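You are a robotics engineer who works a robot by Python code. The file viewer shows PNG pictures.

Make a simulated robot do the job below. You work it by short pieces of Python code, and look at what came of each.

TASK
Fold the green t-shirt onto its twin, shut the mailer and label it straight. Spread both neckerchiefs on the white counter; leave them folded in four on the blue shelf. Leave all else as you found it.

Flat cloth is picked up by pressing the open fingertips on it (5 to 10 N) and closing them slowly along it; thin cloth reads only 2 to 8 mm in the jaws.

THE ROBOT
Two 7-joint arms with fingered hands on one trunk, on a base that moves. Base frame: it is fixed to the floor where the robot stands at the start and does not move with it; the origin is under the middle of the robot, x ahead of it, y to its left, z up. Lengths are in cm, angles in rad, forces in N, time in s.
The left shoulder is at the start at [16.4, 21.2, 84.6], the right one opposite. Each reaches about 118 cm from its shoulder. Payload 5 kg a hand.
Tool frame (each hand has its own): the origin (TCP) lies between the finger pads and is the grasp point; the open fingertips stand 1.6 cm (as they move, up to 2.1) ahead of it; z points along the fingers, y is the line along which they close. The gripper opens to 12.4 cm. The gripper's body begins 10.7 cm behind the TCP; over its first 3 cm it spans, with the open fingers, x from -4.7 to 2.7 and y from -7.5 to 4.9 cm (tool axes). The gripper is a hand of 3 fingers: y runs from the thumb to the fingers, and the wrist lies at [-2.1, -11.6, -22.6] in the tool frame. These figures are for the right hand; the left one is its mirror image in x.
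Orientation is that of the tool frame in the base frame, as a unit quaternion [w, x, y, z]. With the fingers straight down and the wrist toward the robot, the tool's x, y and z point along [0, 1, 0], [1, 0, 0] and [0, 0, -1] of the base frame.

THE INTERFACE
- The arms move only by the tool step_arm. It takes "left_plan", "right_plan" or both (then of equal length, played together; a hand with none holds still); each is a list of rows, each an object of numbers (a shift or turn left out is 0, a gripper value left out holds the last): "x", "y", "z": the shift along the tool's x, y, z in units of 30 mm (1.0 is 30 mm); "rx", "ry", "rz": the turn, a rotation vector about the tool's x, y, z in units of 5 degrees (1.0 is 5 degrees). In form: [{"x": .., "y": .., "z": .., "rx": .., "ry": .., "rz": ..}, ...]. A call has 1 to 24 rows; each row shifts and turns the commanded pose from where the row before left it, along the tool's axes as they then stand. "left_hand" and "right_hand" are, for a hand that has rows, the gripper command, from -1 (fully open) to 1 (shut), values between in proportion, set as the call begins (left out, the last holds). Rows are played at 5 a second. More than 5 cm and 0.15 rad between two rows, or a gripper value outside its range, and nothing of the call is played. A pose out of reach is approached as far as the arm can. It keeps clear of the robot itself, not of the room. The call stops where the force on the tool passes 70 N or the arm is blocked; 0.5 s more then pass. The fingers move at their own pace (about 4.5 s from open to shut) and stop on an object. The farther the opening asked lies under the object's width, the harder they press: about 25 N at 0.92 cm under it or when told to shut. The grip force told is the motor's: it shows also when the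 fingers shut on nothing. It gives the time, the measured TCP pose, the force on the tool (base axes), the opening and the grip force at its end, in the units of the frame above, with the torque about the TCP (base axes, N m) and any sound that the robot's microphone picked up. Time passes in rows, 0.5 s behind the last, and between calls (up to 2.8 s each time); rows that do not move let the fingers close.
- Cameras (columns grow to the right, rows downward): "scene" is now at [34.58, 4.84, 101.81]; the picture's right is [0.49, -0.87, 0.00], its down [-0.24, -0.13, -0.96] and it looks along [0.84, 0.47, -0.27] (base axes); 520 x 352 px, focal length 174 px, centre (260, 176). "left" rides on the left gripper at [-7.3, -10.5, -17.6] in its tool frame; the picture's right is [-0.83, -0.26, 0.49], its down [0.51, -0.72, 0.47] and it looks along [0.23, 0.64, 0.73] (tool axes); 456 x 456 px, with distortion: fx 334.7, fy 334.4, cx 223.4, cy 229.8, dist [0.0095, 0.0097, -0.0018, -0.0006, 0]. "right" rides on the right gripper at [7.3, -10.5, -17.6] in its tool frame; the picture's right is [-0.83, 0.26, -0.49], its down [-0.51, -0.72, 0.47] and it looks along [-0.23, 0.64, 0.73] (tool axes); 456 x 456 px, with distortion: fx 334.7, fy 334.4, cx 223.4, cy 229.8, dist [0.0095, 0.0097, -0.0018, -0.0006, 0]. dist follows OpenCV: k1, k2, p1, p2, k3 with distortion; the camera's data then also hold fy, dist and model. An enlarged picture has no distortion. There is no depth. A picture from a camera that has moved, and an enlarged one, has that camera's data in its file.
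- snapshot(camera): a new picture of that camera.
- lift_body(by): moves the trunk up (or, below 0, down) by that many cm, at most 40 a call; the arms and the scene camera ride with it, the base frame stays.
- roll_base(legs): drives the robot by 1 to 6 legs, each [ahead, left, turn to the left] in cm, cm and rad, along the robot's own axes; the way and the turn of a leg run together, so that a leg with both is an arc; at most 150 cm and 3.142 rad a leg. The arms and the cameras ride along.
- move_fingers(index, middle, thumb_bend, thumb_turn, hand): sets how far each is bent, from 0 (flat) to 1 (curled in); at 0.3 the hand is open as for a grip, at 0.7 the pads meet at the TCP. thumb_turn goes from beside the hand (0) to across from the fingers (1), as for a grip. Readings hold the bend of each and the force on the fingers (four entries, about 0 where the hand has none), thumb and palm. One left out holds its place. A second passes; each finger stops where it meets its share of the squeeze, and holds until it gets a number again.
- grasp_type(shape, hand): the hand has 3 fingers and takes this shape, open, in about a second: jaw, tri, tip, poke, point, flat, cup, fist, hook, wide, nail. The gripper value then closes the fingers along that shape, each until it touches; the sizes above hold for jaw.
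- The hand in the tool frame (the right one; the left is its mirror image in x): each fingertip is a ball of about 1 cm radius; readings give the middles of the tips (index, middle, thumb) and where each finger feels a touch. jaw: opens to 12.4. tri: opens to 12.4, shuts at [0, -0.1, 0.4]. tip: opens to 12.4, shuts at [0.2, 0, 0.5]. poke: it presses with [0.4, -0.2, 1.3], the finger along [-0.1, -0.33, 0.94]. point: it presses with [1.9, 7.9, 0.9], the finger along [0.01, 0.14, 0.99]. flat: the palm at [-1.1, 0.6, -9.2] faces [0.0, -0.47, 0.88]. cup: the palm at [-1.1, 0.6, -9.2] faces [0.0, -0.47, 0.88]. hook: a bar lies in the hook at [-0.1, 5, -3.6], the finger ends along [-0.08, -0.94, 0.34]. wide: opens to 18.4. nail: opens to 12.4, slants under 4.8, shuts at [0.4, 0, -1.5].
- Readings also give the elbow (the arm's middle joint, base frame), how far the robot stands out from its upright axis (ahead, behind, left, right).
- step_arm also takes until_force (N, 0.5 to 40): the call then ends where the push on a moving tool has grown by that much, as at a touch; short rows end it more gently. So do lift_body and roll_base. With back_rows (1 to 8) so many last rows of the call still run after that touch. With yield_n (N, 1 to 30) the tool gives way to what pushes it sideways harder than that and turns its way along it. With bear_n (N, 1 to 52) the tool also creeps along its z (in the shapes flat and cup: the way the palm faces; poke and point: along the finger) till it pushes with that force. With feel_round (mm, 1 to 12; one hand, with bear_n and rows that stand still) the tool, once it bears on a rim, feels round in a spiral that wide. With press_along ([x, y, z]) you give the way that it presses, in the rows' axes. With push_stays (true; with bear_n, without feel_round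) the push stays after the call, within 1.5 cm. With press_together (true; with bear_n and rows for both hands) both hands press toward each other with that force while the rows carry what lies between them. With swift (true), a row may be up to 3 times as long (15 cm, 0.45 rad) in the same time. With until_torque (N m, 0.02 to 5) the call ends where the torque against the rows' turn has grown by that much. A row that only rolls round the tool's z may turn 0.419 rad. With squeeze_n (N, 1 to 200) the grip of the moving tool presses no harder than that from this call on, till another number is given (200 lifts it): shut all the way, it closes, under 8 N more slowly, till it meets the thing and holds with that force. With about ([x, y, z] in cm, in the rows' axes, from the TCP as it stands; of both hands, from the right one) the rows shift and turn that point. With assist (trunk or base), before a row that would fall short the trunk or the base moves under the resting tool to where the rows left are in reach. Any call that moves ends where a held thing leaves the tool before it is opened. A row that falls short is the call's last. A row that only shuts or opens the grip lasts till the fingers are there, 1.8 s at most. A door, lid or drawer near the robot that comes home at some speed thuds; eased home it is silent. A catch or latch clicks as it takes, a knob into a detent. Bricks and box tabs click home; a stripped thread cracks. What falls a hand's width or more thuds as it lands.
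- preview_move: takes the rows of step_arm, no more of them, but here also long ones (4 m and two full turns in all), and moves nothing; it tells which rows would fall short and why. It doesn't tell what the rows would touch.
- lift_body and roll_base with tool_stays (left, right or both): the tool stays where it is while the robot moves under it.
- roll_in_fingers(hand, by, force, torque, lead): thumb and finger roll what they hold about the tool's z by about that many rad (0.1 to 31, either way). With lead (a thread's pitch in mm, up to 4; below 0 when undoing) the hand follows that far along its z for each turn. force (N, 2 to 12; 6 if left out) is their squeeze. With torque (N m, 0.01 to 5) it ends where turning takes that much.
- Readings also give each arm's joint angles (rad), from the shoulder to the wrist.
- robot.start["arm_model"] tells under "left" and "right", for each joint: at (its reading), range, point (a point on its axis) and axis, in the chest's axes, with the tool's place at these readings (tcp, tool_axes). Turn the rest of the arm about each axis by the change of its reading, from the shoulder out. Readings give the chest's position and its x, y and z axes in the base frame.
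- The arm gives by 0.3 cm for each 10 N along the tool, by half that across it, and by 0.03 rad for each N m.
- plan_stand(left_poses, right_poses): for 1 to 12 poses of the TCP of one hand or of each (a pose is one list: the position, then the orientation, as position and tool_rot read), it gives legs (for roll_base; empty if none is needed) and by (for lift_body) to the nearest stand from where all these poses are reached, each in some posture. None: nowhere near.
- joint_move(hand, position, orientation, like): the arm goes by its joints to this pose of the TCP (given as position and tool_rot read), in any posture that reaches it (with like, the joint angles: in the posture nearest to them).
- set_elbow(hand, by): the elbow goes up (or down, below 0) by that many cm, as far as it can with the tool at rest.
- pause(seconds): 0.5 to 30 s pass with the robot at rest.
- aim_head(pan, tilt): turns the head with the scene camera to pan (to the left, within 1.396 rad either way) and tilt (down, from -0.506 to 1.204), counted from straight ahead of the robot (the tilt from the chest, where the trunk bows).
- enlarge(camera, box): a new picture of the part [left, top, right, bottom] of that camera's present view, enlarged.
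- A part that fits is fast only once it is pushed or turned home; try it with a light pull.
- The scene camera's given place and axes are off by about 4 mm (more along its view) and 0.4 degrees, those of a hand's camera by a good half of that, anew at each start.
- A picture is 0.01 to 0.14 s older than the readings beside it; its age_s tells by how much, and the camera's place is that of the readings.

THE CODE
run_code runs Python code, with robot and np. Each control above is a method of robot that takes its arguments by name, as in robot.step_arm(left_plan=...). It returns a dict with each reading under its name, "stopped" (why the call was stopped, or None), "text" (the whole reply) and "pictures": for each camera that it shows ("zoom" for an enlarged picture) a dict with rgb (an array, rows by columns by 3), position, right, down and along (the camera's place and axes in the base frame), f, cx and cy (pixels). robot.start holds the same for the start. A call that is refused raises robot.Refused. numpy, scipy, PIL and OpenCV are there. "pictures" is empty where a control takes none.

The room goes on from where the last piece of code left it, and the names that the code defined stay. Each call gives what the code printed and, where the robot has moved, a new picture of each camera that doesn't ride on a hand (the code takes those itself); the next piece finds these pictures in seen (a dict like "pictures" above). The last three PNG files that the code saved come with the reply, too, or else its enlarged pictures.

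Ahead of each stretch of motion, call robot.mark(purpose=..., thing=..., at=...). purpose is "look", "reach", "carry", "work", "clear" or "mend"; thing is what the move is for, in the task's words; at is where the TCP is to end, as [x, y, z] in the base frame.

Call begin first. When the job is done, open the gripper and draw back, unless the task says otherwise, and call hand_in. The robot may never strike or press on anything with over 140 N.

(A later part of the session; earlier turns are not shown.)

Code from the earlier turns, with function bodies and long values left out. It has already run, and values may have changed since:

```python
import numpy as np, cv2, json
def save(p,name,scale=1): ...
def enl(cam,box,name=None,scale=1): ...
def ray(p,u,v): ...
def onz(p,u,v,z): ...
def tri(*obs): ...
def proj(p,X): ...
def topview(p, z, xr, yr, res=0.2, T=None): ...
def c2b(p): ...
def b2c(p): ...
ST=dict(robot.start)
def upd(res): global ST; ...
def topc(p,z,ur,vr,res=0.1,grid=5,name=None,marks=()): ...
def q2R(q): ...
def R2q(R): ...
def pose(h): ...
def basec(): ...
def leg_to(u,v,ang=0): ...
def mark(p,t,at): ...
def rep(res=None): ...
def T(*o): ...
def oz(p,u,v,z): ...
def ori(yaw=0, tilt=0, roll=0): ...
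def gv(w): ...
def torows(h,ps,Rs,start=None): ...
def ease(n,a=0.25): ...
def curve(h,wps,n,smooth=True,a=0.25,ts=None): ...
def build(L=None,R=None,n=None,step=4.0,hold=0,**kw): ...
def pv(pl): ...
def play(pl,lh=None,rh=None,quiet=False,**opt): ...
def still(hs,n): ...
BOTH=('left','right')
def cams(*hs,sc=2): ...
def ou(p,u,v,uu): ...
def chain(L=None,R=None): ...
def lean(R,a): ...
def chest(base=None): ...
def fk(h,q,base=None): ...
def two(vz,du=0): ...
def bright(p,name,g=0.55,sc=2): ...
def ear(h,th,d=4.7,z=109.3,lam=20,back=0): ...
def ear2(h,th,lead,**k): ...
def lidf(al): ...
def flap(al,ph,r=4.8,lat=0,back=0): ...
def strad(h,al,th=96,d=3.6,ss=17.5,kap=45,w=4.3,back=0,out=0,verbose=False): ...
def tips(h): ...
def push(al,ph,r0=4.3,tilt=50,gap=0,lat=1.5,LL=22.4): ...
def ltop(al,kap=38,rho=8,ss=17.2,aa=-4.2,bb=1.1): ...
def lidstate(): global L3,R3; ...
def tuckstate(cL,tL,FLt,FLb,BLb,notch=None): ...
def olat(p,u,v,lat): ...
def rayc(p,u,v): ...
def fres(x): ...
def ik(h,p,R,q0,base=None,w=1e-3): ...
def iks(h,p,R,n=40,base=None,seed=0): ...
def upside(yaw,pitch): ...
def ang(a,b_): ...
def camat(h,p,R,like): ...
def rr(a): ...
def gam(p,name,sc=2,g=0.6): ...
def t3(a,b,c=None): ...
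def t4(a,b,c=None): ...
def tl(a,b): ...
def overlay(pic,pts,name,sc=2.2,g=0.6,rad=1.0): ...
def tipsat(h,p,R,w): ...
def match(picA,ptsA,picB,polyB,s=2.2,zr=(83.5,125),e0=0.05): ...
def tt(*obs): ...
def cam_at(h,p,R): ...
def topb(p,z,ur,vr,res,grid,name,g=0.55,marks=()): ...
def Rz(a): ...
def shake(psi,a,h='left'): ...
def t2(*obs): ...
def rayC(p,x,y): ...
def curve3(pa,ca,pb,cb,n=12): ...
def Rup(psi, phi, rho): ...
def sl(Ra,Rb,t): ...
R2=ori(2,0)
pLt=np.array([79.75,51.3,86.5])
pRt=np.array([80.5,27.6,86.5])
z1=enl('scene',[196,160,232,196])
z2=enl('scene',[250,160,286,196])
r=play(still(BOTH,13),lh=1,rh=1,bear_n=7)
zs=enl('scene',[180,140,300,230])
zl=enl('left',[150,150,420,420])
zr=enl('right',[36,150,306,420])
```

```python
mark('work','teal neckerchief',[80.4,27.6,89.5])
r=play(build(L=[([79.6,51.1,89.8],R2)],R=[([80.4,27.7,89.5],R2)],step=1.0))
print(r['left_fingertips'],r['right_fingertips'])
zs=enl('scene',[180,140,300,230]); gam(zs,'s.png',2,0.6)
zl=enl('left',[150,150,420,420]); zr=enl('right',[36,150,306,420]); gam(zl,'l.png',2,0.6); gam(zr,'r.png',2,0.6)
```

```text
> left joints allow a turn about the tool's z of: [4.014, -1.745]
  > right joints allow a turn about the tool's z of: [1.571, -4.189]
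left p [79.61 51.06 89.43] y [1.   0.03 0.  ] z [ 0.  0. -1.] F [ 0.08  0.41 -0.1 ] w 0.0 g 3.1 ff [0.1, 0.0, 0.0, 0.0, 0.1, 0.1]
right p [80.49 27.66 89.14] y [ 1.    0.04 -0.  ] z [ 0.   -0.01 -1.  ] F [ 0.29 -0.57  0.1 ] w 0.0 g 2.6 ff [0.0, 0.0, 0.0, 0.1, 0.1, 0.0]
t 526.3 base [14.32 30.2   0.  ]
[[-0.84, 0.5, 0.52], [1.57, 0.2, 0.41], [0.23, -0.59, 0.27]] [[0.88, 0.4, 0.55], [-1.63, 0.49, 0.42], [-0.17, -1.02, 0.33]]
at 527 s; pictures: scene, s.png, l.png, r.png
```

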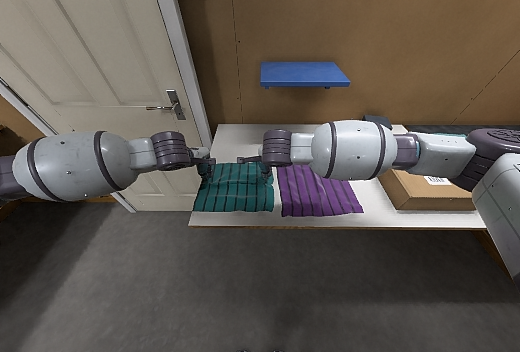

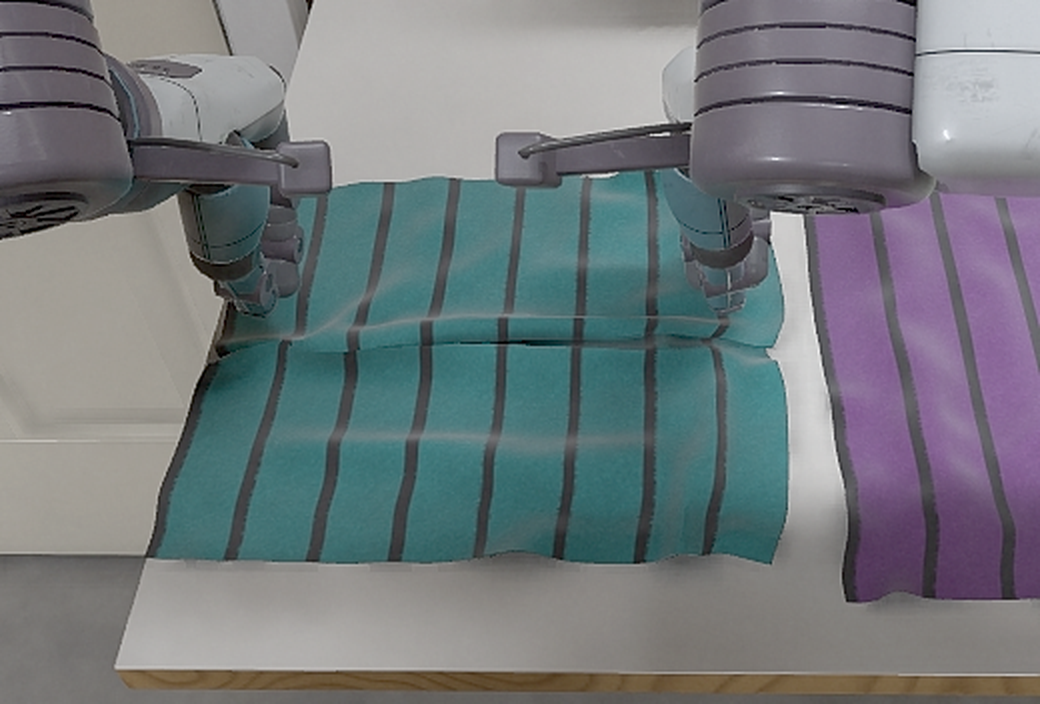

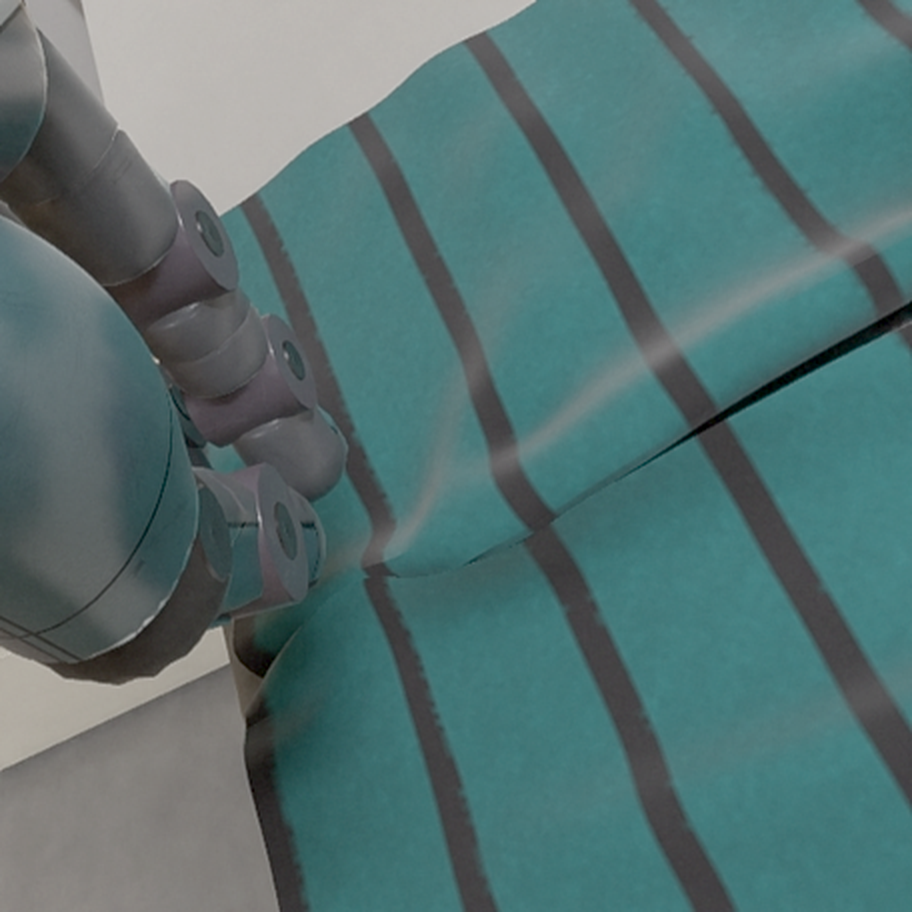

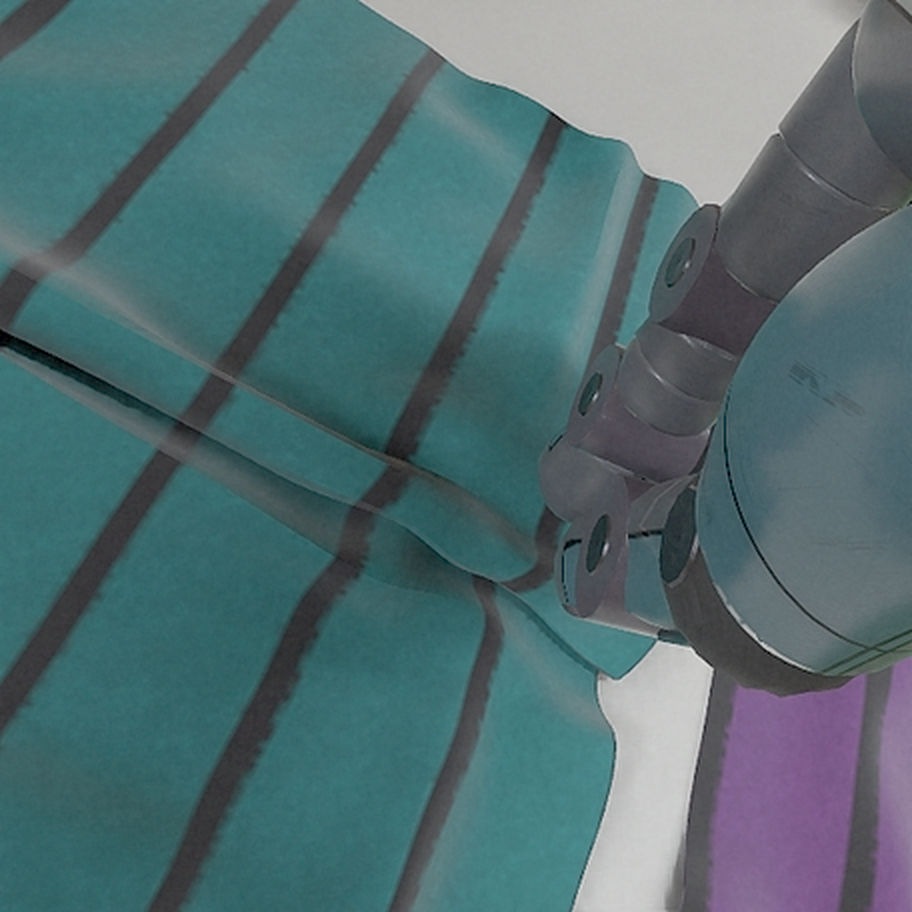

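```python
for nm,(x,y) in dict(nl=(146,558),nl2=(230,561),nm=(400,563),nr2=(708,554),nr=(772,564),fl=(330,187),fm=(520,180),fr=(650,170)).items(): print(nm,oz(zs,x/2,y/2,84.35))
def Rg(a,splay=0): return Rz(splay)@lean(ori(0,0),a)
for a,sp in [(75,0),(75,25),(60,25)]:
    print('---',a,sp)
    chain(L=[([70,51.5,92],ori(0,0)),([56,52,88],Rg(45,-sp/2)),([53,52,83],Rg(a,-sp)),([59.3,51.5,83.5],Rg(a,-sp))],R=[([70,27.5,92],ori(0,0)),([56,27,88],Rg(45,sp/2)),([53,27,83],Rg(a,sp)),([59.3,27.5,83.5],Rg(a,sp))])
```

```text
nl [67.13 54.61 84.35]
nl2 [66.98 50.7  84.35]
nm [66.89 42.87 84.35]
nr2 [67.39 28.71 84.35]
nr [66.87 25.77 84.35]
fl [91.34 50.23 84.35]
fm [91.93 39.29 84.35]
fr [92.78 31.76 84.35]
--- 75 0
left hand would fall short: row 2, 3, 4 (row 2: joint 4 at its end (1 is at the shoulder); short by 12.5 cm and 0.681 rad; another posture of the arm reaches the last pose; with assist the robot looks for a place from which the rows are in reach)
right hand would fall short: row 2, 3, 4 (row 2: joint 4 at its end (1 is at the shoulder); short by 9.8 cm and 0.524 rad; another posture of the arm reaches the last pose; with assist the robot looks for a place from which the rows are in reach)
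left fingertips at the last pose, as now bent (base frame): [[33.5, 70.9, 84.0], [32.3, 73.2, 83.9], [32.4, 71.6, 82.7]]
right fingertips at the last pose, as now bent (base frame): [[42.6, 50.8, 83.7], [43.6, 48.5, 83.9], [42.6, 49.6, 82.4]]
--- 75 25
left hand would fall short: row 2, 3, 4 (row 2: joint 4 at its end (1 is at the shoulder); short by 12.4 cm and 0.681 rad; another posture of the arm reaches the last pose; with assist the robot looks for a place from which the rows are in reach)
right hand would fall short: row 2, 3, 4 (row 2: joint 4 at its end (1 is at the shoulder); short by 10.2 cm and 0.559 rad; another posture of the arm reaches the last pose; with assist the robot looks for a place from which the rows are in reach)
left fingertips at the last pose, as now bent (base frame): [[33.1, 70.5, 84.0], [33.0, 73.1, 83.9], [32.5, 71.6, 82.8]]
right fingertips at the last pose, as now bent (base frame): [[42.1, 50.7, 83.7], [44.0, 49.1, 83.9], [42.7, 49.7, 82.4]]
--- 60 25
left hand would fall short: row 2, 3, 4 (row 2: joint 4 at its end (1 is at the shoulder); short by 12.4 cm and 0.681 rad; another posture of the arm reaches the last pose; with assist the robot looks for a place from which the rows are in reach)
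right hand would fall short: row 2, 3, 4 (row 2: joint 4 at its end (1 is at the shoulder); short by 10.2 cm and 0.559 rad; another posture of the arm reaches the last pose; with assist the robot looks for a place from which the rows are in reach)
left fingertips at the last pose, as now bent (base frame): [[33.2, 70.5, 83.8], [33.1, 73.1, 83.8], [32.2, 71.6, 82.8]]
right fingertips at the last pose, as now bent (base frame): [[42.1, 50.7, 83.5], [44.0, 49.1, 83.7], [42.5, 49.5, 82.4]]
at 529 s; pictures: scene
```

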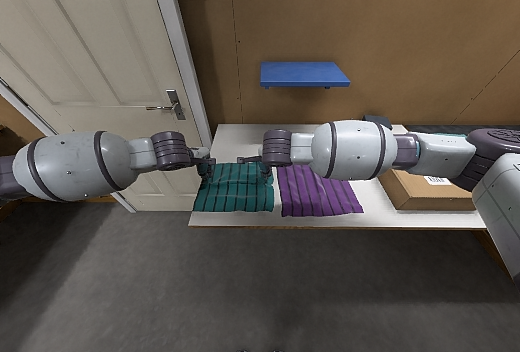

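```python
def test(bu,bv,dz,a,sp,vL=51.5,vR=27.5,extra=True):
    o=np.array([14.3-bu,30.2-bv,-dz])
    L=[([70,vL,90],ori(0,0)),([61,vL,91],Rg(25,-sp/3)),([54,vL+1,88],Rg(50,-sp*2/3)),([53,vL+2,83],Rg(a,-sp)),([59.3,vL,83.5],Rg(a,-sp)),([62,vL,92],Rg(a*0.7,-sp*0.7)),([72,vL,99],Rg(30,0)),([84,vL,87],Rg(-10,0))]
    R=[([p[0],vR-(p[1]-vL),p[2]],np.diag([1,-1,1])@M@np.diag([-1,1,1])) for p,M in L]
    pl={h:torows(h,[np.array(x[0])+o for x in w],[x[1] for x in w]) for h,w in(('left',L),('right',R))}
    r=robot.preview_move(**{h+'_plan':v for h,v in pl.items()})
    print((bu,bv,dz,a,sp),[l[:150] for l in r['text'].split('\n') if 'fingertips' not in l])
test(5,39,0,75,0); test(5,39,0,75,20); test(5,39,10,75,0); test(5,39,10,75,20); test(5,30,10,75,20)
```

```text
(5, 39, 0, 75, 0) ['left hand would fall short: row 3, 4 (row 3: joint 4 at its end (1 is at the shoulder); short by 7.7 cm and 0.436 rad; another posture of the arm reac', 'right hand would fall short: row 3, 4 (row 3: joint 4 at its end (1 is at the shoulder); short by 7.5 cm and 0.436 rad; another posture of the arm rea']
(5, 39, 0, 75, 20) ['left hand would fall short: row 3, 4 (row 3: joint 4 at its end (1 is at the shoulder); short by 7.8 cm and 0.436 rad; another posture of the arm reac', 'right hand would fall short: row 3, 4 (row 3: joint 4 at its end (1 is at the shoulder); short by 7.7 cm and 0.436 rad; another posture of the arm rea']
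(5, 39, 10, 75, 0) ['every row is in reach']
(5, 39, 10, 75, 20) ['every row is in reach']
(5, 30, 10, 75, 20) ['every row is in reach']
at 531 s; pictures: scene
```

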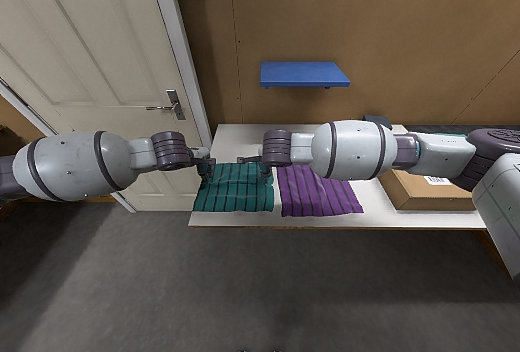

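```python
R0=ori(1,0)
mark('mend','teal neckerchief',[71.6,28.0,85.5])
r=play(build(L=[([78.05,51.0,88.6],R0)],R=[([78.85,28.0,88.4],R0)],n=6,hold=3),lh=gv(6.4),rh=gv(6.4),quiet=True)
r=play(build(L=[([78.05,51.0,86.1],R0)],R=[([78.85,28.0,85.8],R0)],n=3),quiet=True)
r=play(still(BOTH,4),bear_n=7)
zL=pose('left')[0][2]; zR=pose('right')[0][2]
r=play(build(L=[([74.6,51.0,zL],R0)],R=[([75.3,28.0,zR],R0)],n=11,a=0.1),lh=-1,rh=-1,bear_n=7)
zs=enl('scene',[180,150,300,245]); gam(zs,'s.png',2,0.6)
```

```text
> left joints allow a turn about the tool's z of: [4.014, -1.745]
  > right joints allow a turn about the tool's z of: [1.571, -4.189]
left p [78.06 50.98 85.69] y [ 1.    0.02 -0.  ] z [-0. -0. -1.] F [-0.07  0.8   7.2 ] w 6.45 g 0.1 ff [0.2, 0.0, 0.0, 0.0, 3.6, 0.1]
right p [78.84 27.98 85.37] y [1.   0.02 0.  ] z [ 0.  0. -1.] F [ 0.27 -1.33  7.2 ] w 6.41 g 0.0 ff [0.0, 0.0, 0.1, 0.0, 0.5, 0.0]
t 534.9 base [14.32 30.2   0.  ]
  > left joints allow a turn about the tool's z of: [4.189, -1.571]
  > right joints allow a turn about the tool's z of: [1.396, -4.363]
left p [74.71 50.93 85.46] y [1.   0.02 0.01] z [ 0.01 -0.   -1.  ] F [1.73 0.42 7.  ] w 11.33 g 0.0 ff [0.0, 5.9, 0.0, 0.1, 0.0, 0.0]
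right p [75.34 28.07 85.23] y [1.   0.02 0.02] z [ 0.02  0.   -1.  ] F [ 1.83 -1.28  8.4 ] w 11.4 g 0.1 ff [0.0, 0.0, 0.0, 0.1, 0.0, 0.1]
t 537.7 base [14.32 30.2   0.  ]
at 538 s; pictures: scene, s.png
```

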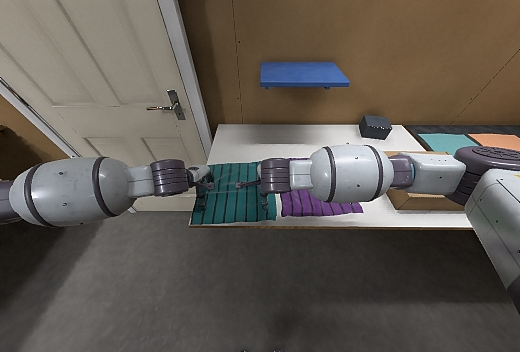

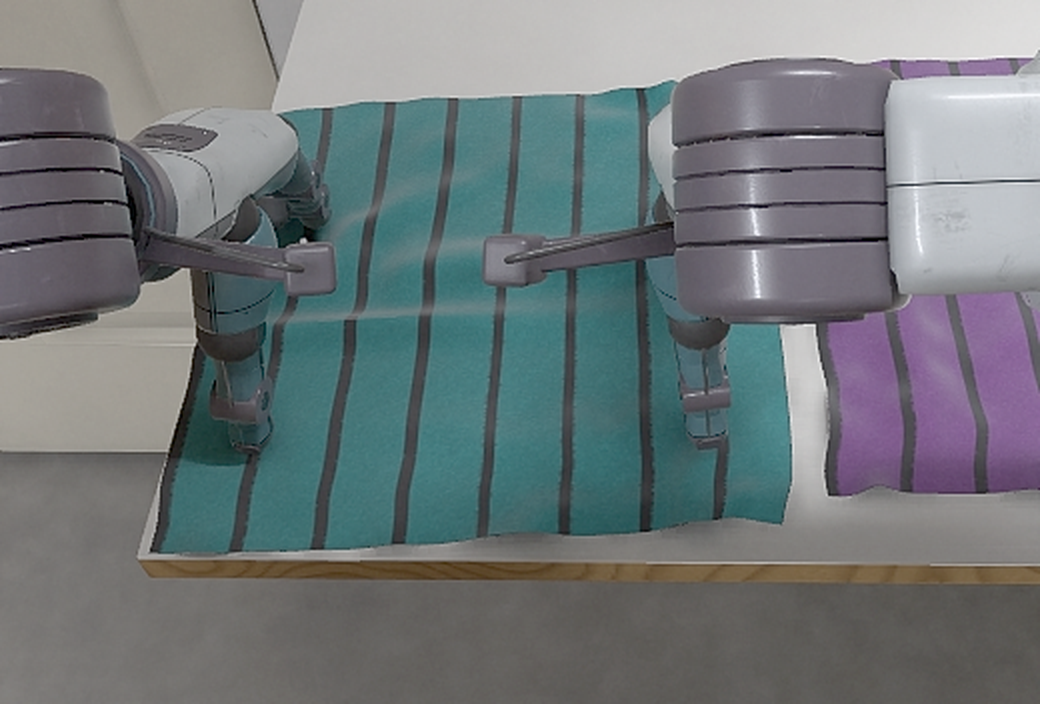

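```python
for nm,(x,y) in dict(nl=(150,552),nl2=(236,551),nm=(482,536),nr2=(718,520),nr=(783,524),fl=(328,108),fm=(517,96),fr=(643,88),e1=(138,558),e2=(800,564)).items(): print(nm,oz(zs,x/2,y/2,84.3))
pL=pose('left')[0]; pR=pose('right')[0]
mark('work','teal neckerchief',pR-[6.6,0,0])
r=play(build(L=[(pL-[5.2,0,0],ori(-1,0))],R=[(pR-[6.5,0,0],ori(-1,0))],step=1.2),bear_n=6)
zs=enl('scene',[180,155,300,250]); gam(zs,'s.png',2,0.6)
PL,PR=cams('left','right'); gam(PL,'l.png',2,0.6); gam(PR,'r.png',2,0.6); gam(zs,'s.png',2,0.6)
```

```text
nl [62.04 54.06 84.3 ]
nl2 [62.1 50.1 84.3]
nm [62.87 38.81 84.3 ]
nr2 [63.7  27.79 84.3 ]
nr [63.5  24.75 84.3 ]
fl [90.99 50.92 84.3 ]
fm [92.05 39.49 84.3 ]
fr [92.77 31.75 84.3 ]
e1 [61.75 54.54 84.3 ]
e2 [61.51 24.08 84.3 ]
  > left joints allow a turn about the tool's z of: [4.363, -1.571]
  > right joints allow a turn about the tool's z of: [1.222, -4.538]
left p [69.53 51.   85.54] y [ 1.   -0.01  0.  ] z [ 0.  0. -1.] F [1.81 0.6  5.3 ] w 11.75 g 0.1 ff [0.0, 5.5, 0.0, 0.1, 0.1, 0.0]
right p [68.91 27.99 85.35] y [ 1.   -0.01  0.  ] z [ 0. -0. -1.] F [ 0.93 -1.09  5.7 ] w 11.47 g 0.1 ff [0.0, 0.1, 0.1, 0.0, 0.0, 0.0]
t 539.6 base [14.32 30.2   0.  ]
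at 540 s; pictures: scene, l.png, r.png, s.png
```

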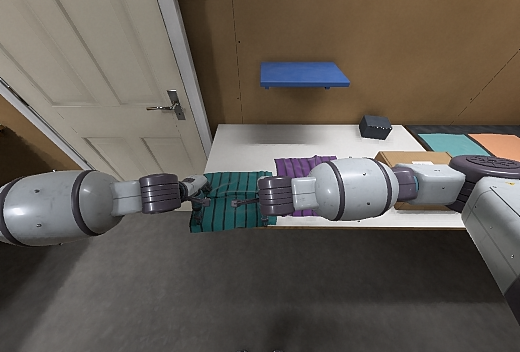

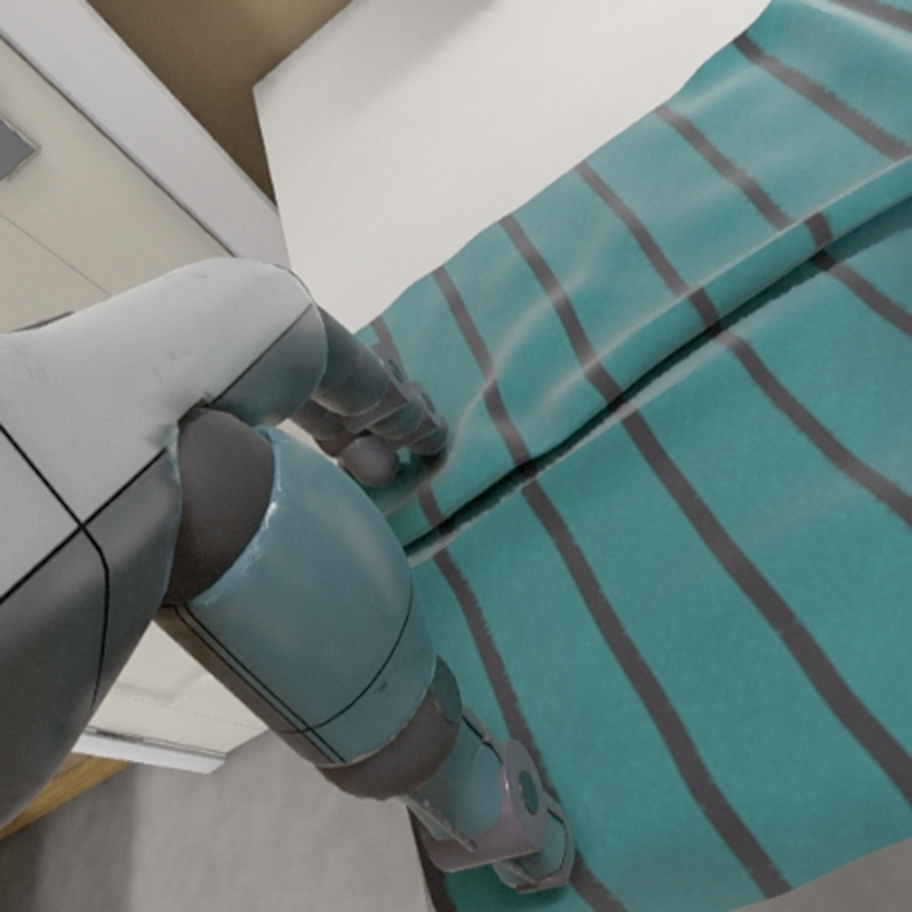

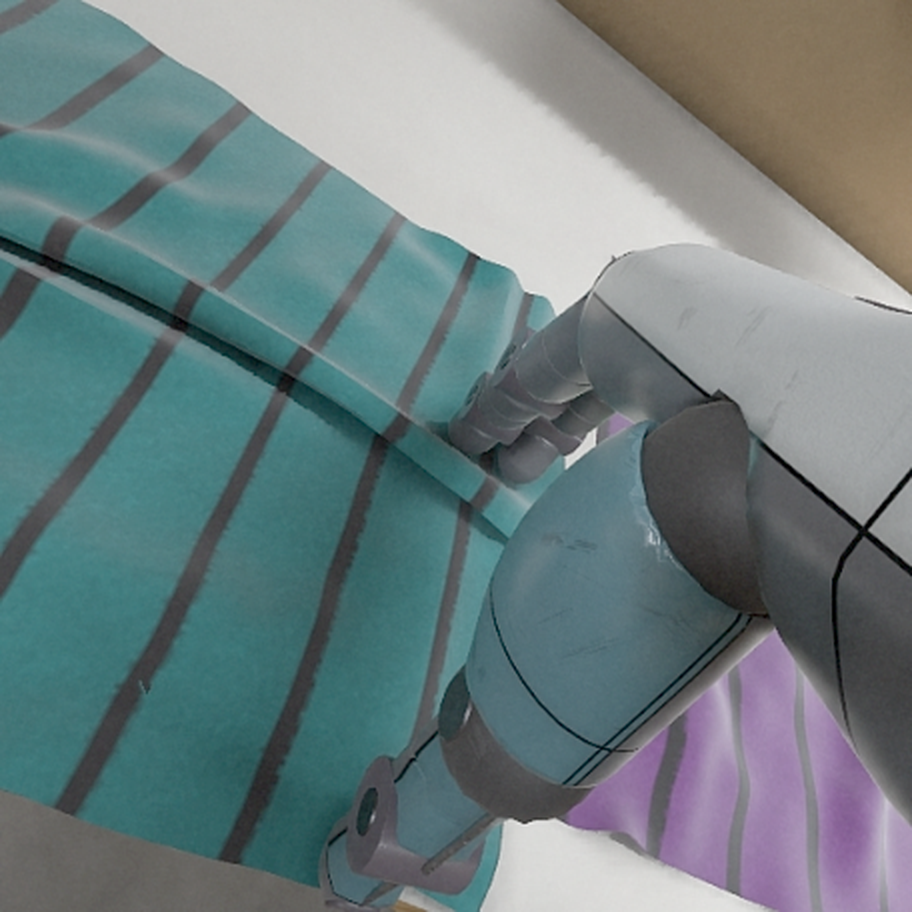

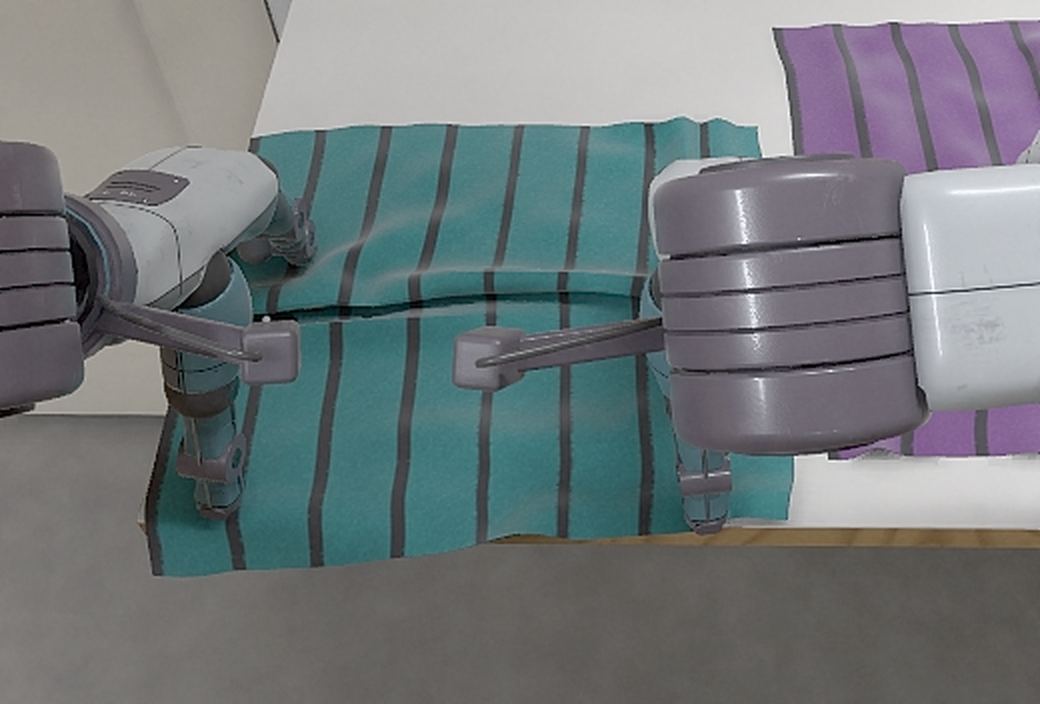

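```python
print(b2c(np.array(ST['left_wrist_torque'])),b2c(np.array(ST['right_wrist_torque'])),ST['left_fingertips'],ST['right_fingertips'])
for nm,(x,y) in dict(nl=(152,574),nl2=(238,571),nm=(482,541),nr2=(735,519),nr=(788,519),fl=(322,130),fm=(520,126),fr=(650,124),pl=(345,315),pm=(490,300),pr=(630,305)).items(): print(nm,oz(zs,x/2,y/2,84.3))
topb(PL,84.4,(58,92),(26,58),0.04,2,'tl.png'); topb(PR,84.4,(58,92),(20,52),0.04,2,'tr.png')
```

```text
[-0.04 -0.44 -0.08] [-0.   -0.42  0.02] [[-0.88, 7.0, 0.45], [1.63, 7.24, 0.45], [0.0, -7.29, 0.13]] [[0.76, 7.11, 0.4], [-1.48, 7.23, 0.49], [0.04, -7.35, 0.22]]
nl [59.25 53.23 84.3 ]
nl2 [59.39 49.41 84.3 ]
nm [60.83 38.62 84.3 ]
nr2 [61.92 27.07 84.3 ]
nr [61.92 24.63 84.3 ]
fl [86.14 50.43 84.3 ]
fm [86.47 38.88 84.3 ]
fr [86.65 31.26 84.3 ]
pl [73.16 46.92 84.3 ]
pm [74.12 39.49 84.3 ]
pr [73.82 32.16 84.3 ]
at 540 s; pictures: tl.png, tr.png
```

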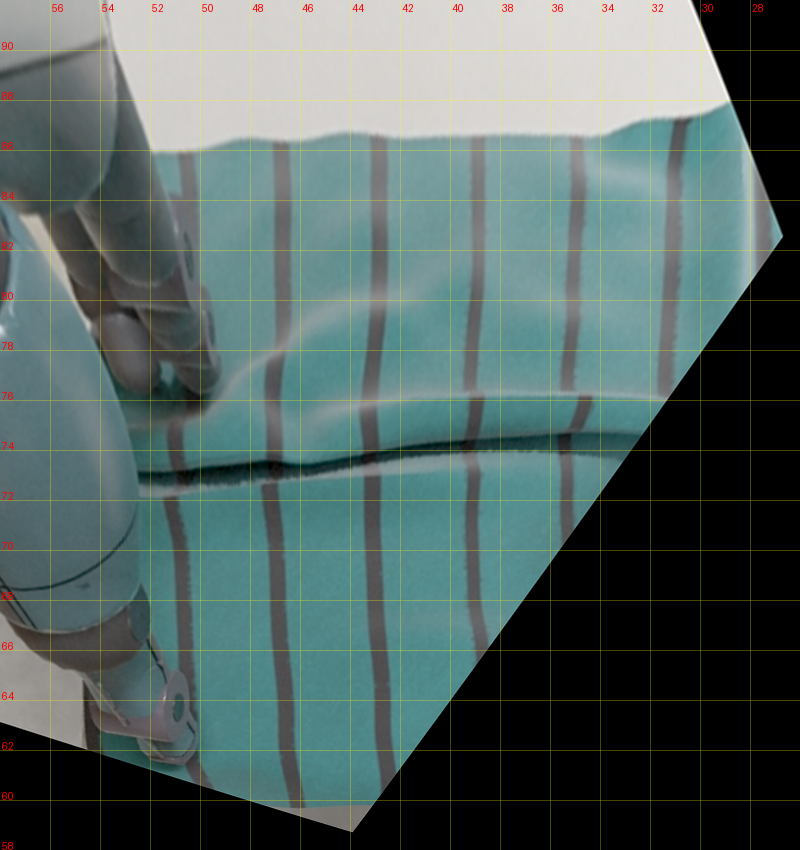

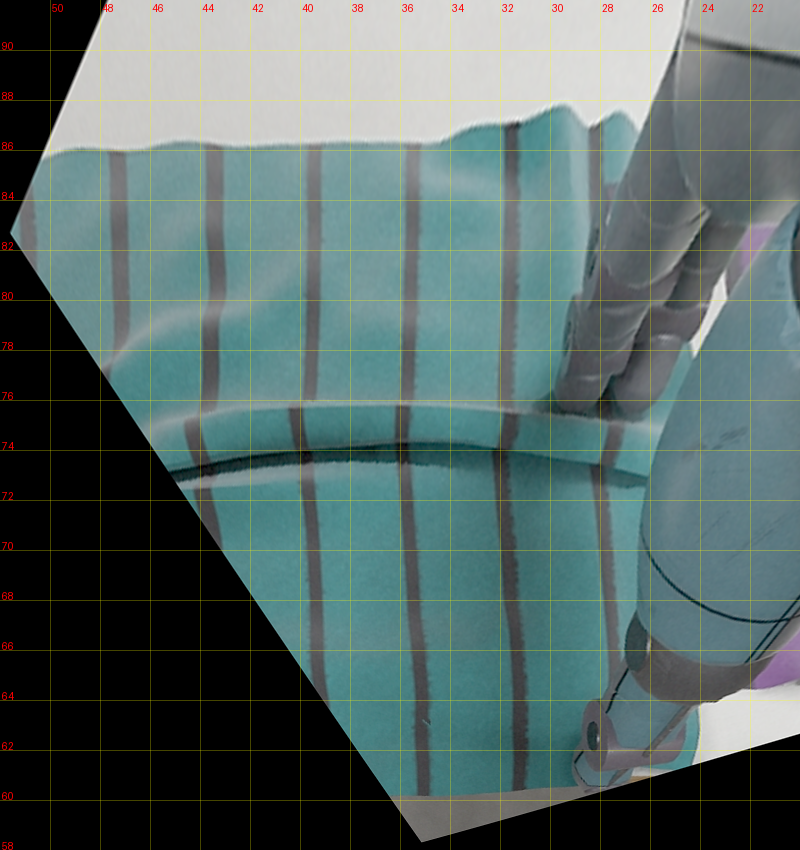

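```python
pL=pose('left')[0]; pR=pose('right')[0]
mark('mend','teal neckerchief',[70.35,28.0,85.3])
r=play(build(L=[(pL+[0.3,0,1.6],ori(0,-2))],R=[(pR+[0.3,0,1.6],ori(0,-2))],n=2),quiet=True)
r=play(build(L=[([72.8,51.0,87.3],ori(0,0))],R=[([72.4,28.0,87.1],ori(0,0))],n=8,hold=2),lh=gv(5.5),rh=gv(5.5),quiet=True)
r=play(build(L=[([72.8,51.0,85.9],ori(0,0.6))],R=[([72.4,28.0,85.6],ori(0,0.3))],n=2,hold=3),bear_n=9)
print(b2c(np.array(ST['left_wrist_torque'])),b2c(np.array(ST['right_wrist_torque'])))
zL=pose('left')[0][2]; zR=pose('right')[0][2]
r=play(build(L=[([72.3,51.0,zL],ori(0,1.4))],R=[([70.4,28.0,zR],ori(0,1.6))],n=11,a=0.1),lh=gv(9.5),rh=gv(11.6),bear_n=9)
print(b2c(np.array(ST['left_wrist_torque'])),b2c(np.array(ST['right_wrist_torque'])))
zs=enl('scene',[180,155,300,250])
PL,PR=cams('left','right'); gam(PL,'l.png',2,0.6); gam(PR,'r.png',2,0.6); gam(zs,'s.png',2,0.6)
```

```text
> left joints allow a turn about the tool's z of: [4.189, -1.571]
  > right joints allow a turn about the tool's z of: [1.396, -4.538]
left p [72.78 50.98 85.66] y [1. 0. 0.] z [ 0. -0. -1.] F [-0.45 -0.02 10.4 ] w 5.55 g 0.1 ff [0.0, 0.0, 0.0, 0.0, 8.7, 0.1]
right p [72.41 27.98 85.43] y [1. 0. 0.] z [ 0. -0. -1.] F [ 0.58 -1.14 11.1 ] w 5.42 g 0.0 ff [0.0, 0.0, 0.1, 0.0, 4.1, 0.0]
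t 544.6 base [14.32 30.2   0.  ]
[-0.05  0.43 -0.01] [0.11 0.31 0.06]
  > left joints allow a turn about the tool's z of: [4.363, -1.571]
  > right joints allow a turn about the tool's z of: [1.222, -4.538]
left p [72.29 51.02 85.6 ] y [ 1.   -0.    0.02] z [ 0.02  0.   -1.  ] F [1.35 1.03 8.8 ] w 9.6 g 0.1 ff [0.1, 0.1, 0.2, 0.0, 1.7, 0.1]
right p [70.4  27.99 85.28] y [ 1.   -0.    0.02] z [ 0.02 -0.   -1.  ] F [ 0.67 -1.19 11.2 ] w 11.07 g 0.1 ff [0.0, 0.0, 0.1, 0.0, 0.4, 0.0]
t 547.3 base [14.32 30.2   0.  ]
[-0.04  0.56 -0.1 ] [0.06 0.34 0.  ]
at 547 s; pictures: scene, l.png, r.png, s.png
```

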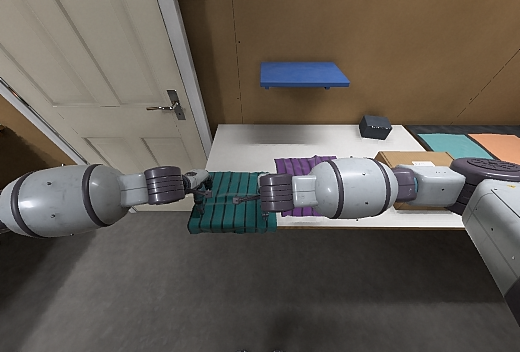

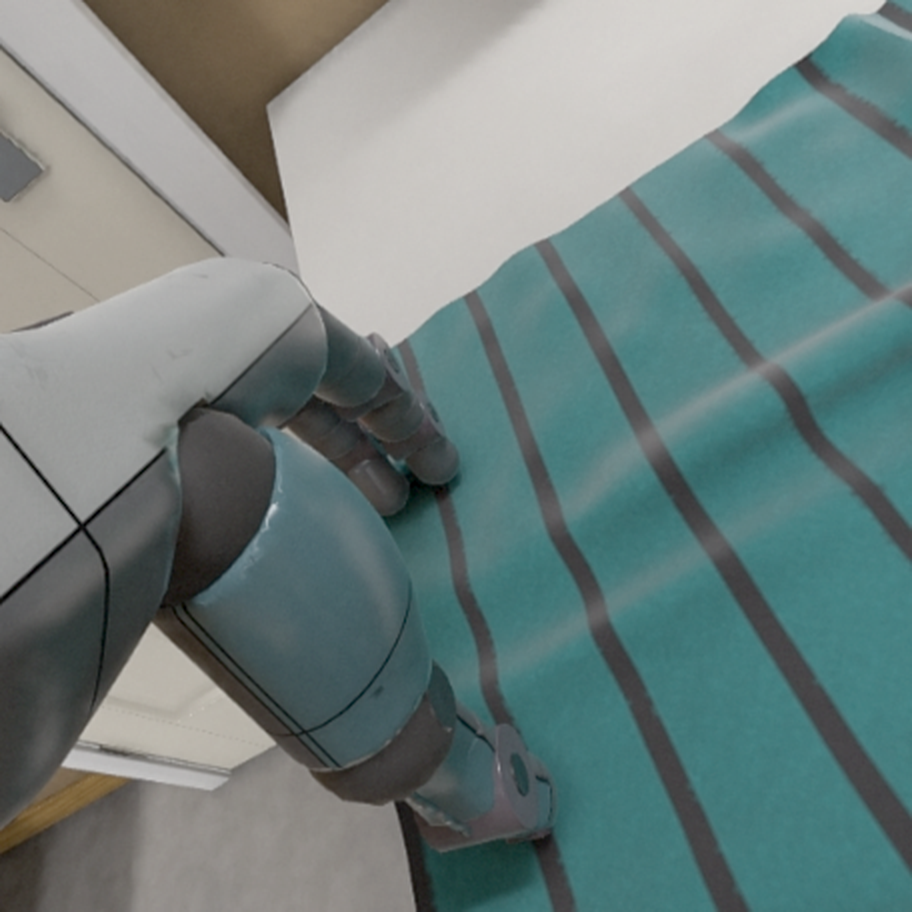

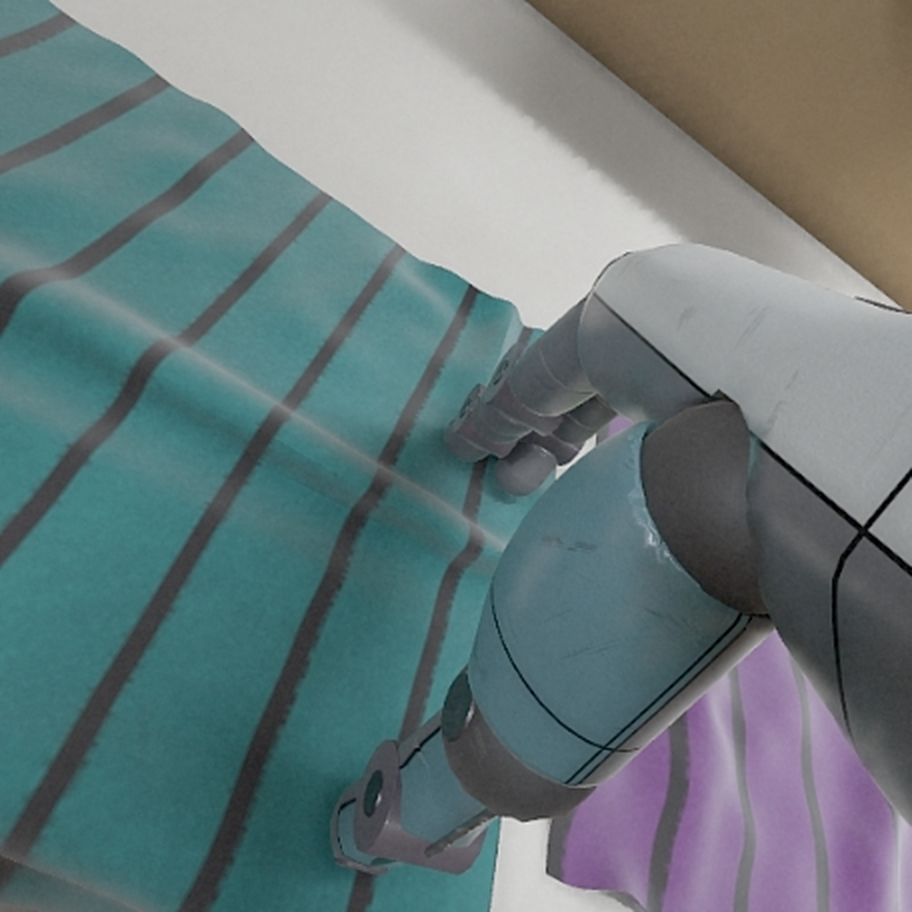

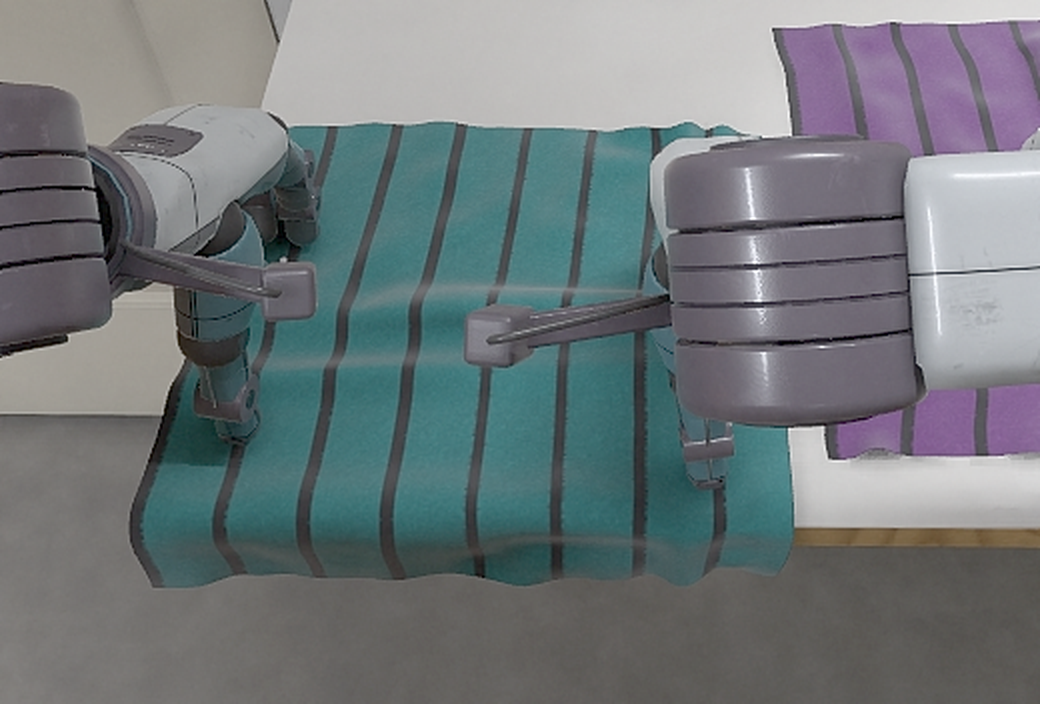

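```python
pR=pose('right')[0]
mark('reach','teal neckerchief',pR+[-8.8,2,10])
r=upd(robot.lift_body(by=10.5)); rep(r); print(r['stands out'],r['chest position'],r['chest axes'],r['trunk travel left (down, up)'])
```

```text
left p [72.24 51.01 95.55] y [ 1.   -0.    0.04] z [ 0.04  0.   -1.  ] F [0.24 0.77 0.4 ] w 9.33 g 0.0 ff [0.0, 0.0, 0.1, 0.1, 0.0, 0.0]
right p [70.43 27.97 95.24] y [1.   0.   0.03] z [ 0.03  0.   -1.  ] F [ 0.55 -0.25  0.2 ] w 11.48 g 0.0 ff [0.0, 0.1, 0.1, 0.1, 0.1, 0.1]
t 549.1 base [14.31 30.2   0.  ]
[67.0, 26.0, 68.0, 53.0] [-0.13, 33.01, 137.16] [[0.8944, 0.4132, -0.171], [-0.4194, 0.9078, -0.0001], [0.1552, 0.0718, 0.9853]] [-55.1, 1.2]
at 549 s; pictures: scene
```

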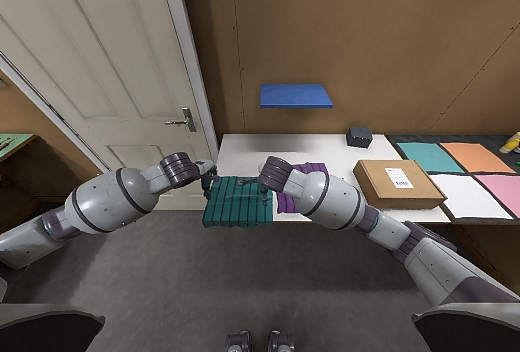

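```python
print(fk('left',np.array(ST['left_joint angles']))[2][:2], b2c(fk('left',np.array(ST['left_joint angles']))[2][1]))
test(14.3,30.2,0,75,0); test(14.3,30.2,0,75,20); test(9,30.2,0,80,10)
zs=enl('scene',[190,165,290,240]); gam(zs,'s.png',2,0.6)
```

```text
[[ 15.58  42.85 136.82]
 [ 15.55  51.23 136.82]] [ 35.5   40.09 136.82]
(14.3, 30.2, 0, 75, 0) ['every row is in reach']
(14.3, 30.2, 0, 75, 20) ['every row is in reach']
(9, 30.2, 0, 80, 10) ['every row is in reach']
at 549 s; pictures: scene, s.png
```

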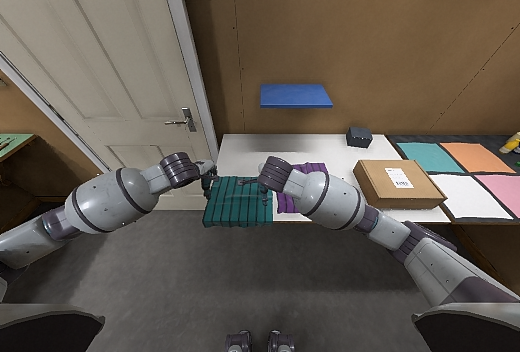

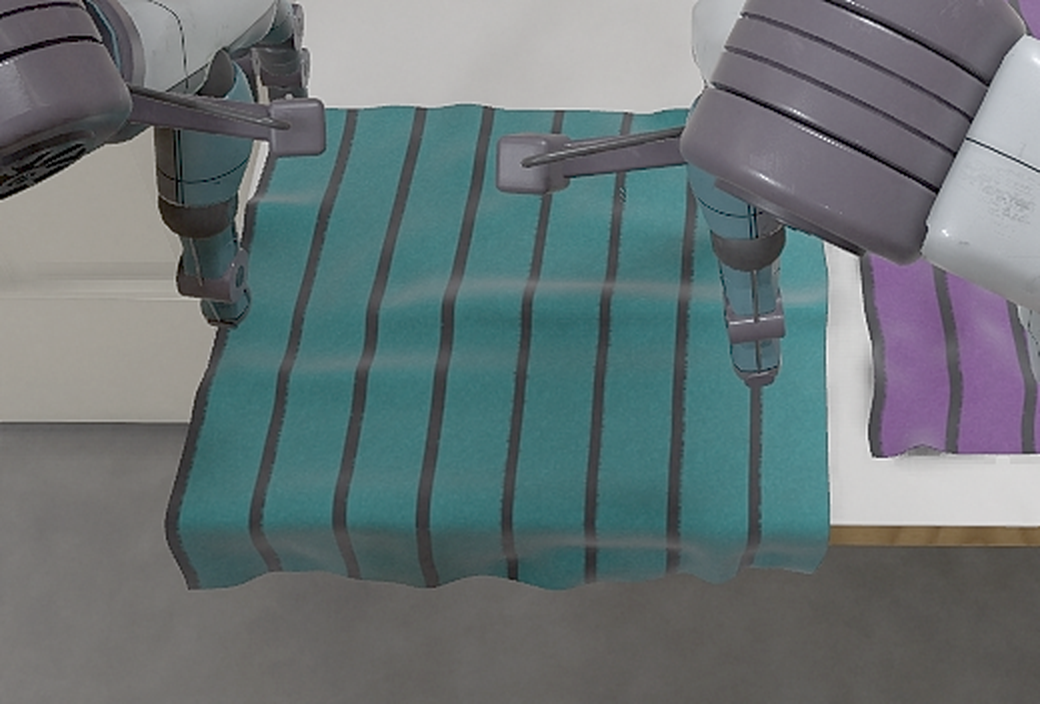

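```python
zs_prev=zs
sp=12
wL=[([61,51.8,93],Rg(28,-sp/3)),([54,52.5,88.5],Rg(55,-sp*2/3)),([52.5,53,82.5],Rg(80,-sp))]
wR=[([60.5,27.2,93],Rg(28,sp/3)),([54,26.3,88.5],Rg(55,sp*2/3)),([52.5,25.6,82.5],Rg(80,sp))]
pl=build(L=wL,R=wR,step=3); pv(pl)
mark('reach','teal neckerchief',wR[-1][0])
r=play(pl,lh=gv(7),rh=gv(7))
zs=enl('scene',[190,175,290,250]); gam(zs,'s.png',2,0.6)
PL,PR=cams('left','right'); gam(PL,'l.png',2,0.6); gam(PR,'r.png',2,0.6); gam(zs,'s.png',2,0.6)
```

```text
preview 15 rows: every row is in reach
left fingertips at the last pose, as now bent (base frame): [[27.3, 69.6, 88.2], [26.8, 71.9, 88.2], [24.9, 70.0, 76.9]]
right fingertips at the last pose, as now bent (base frame): [[37.8, 46.9, 89.2], [39.3, 44.9, 89.1], [36.4, 44.6, 75.7]]
  > left joints allow a turn about the tool's z of: [1.92, -0.873]
  > right joints allow a turn about the tool's z of: [1.222, -3.84]
left p [52.57 53.03 82.66] y [ 0.17 -0.04  0.98] z [ 0.96 -0.21 -0.18] F [-2.    2.13  1.7 ] w 7.01 g 0.1 ff [0.0, 0.0, 0.1, 0.0, 0.0, 0.0]
right p [52.48 25.62 82.58] y [0.16 0.04 0.99] z [ 0.96  0.2  -0.17] F [-0.25 -0.55  0.2 ] w 6.95 g 0.1 ff [0.1, 0.0, 0.0, 0.0, 0.1, 0.1]
t 552.6 base [14.32 30.2   0.  ]
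at 553 s; pictures: scene, l.png, r.png, s.png
```

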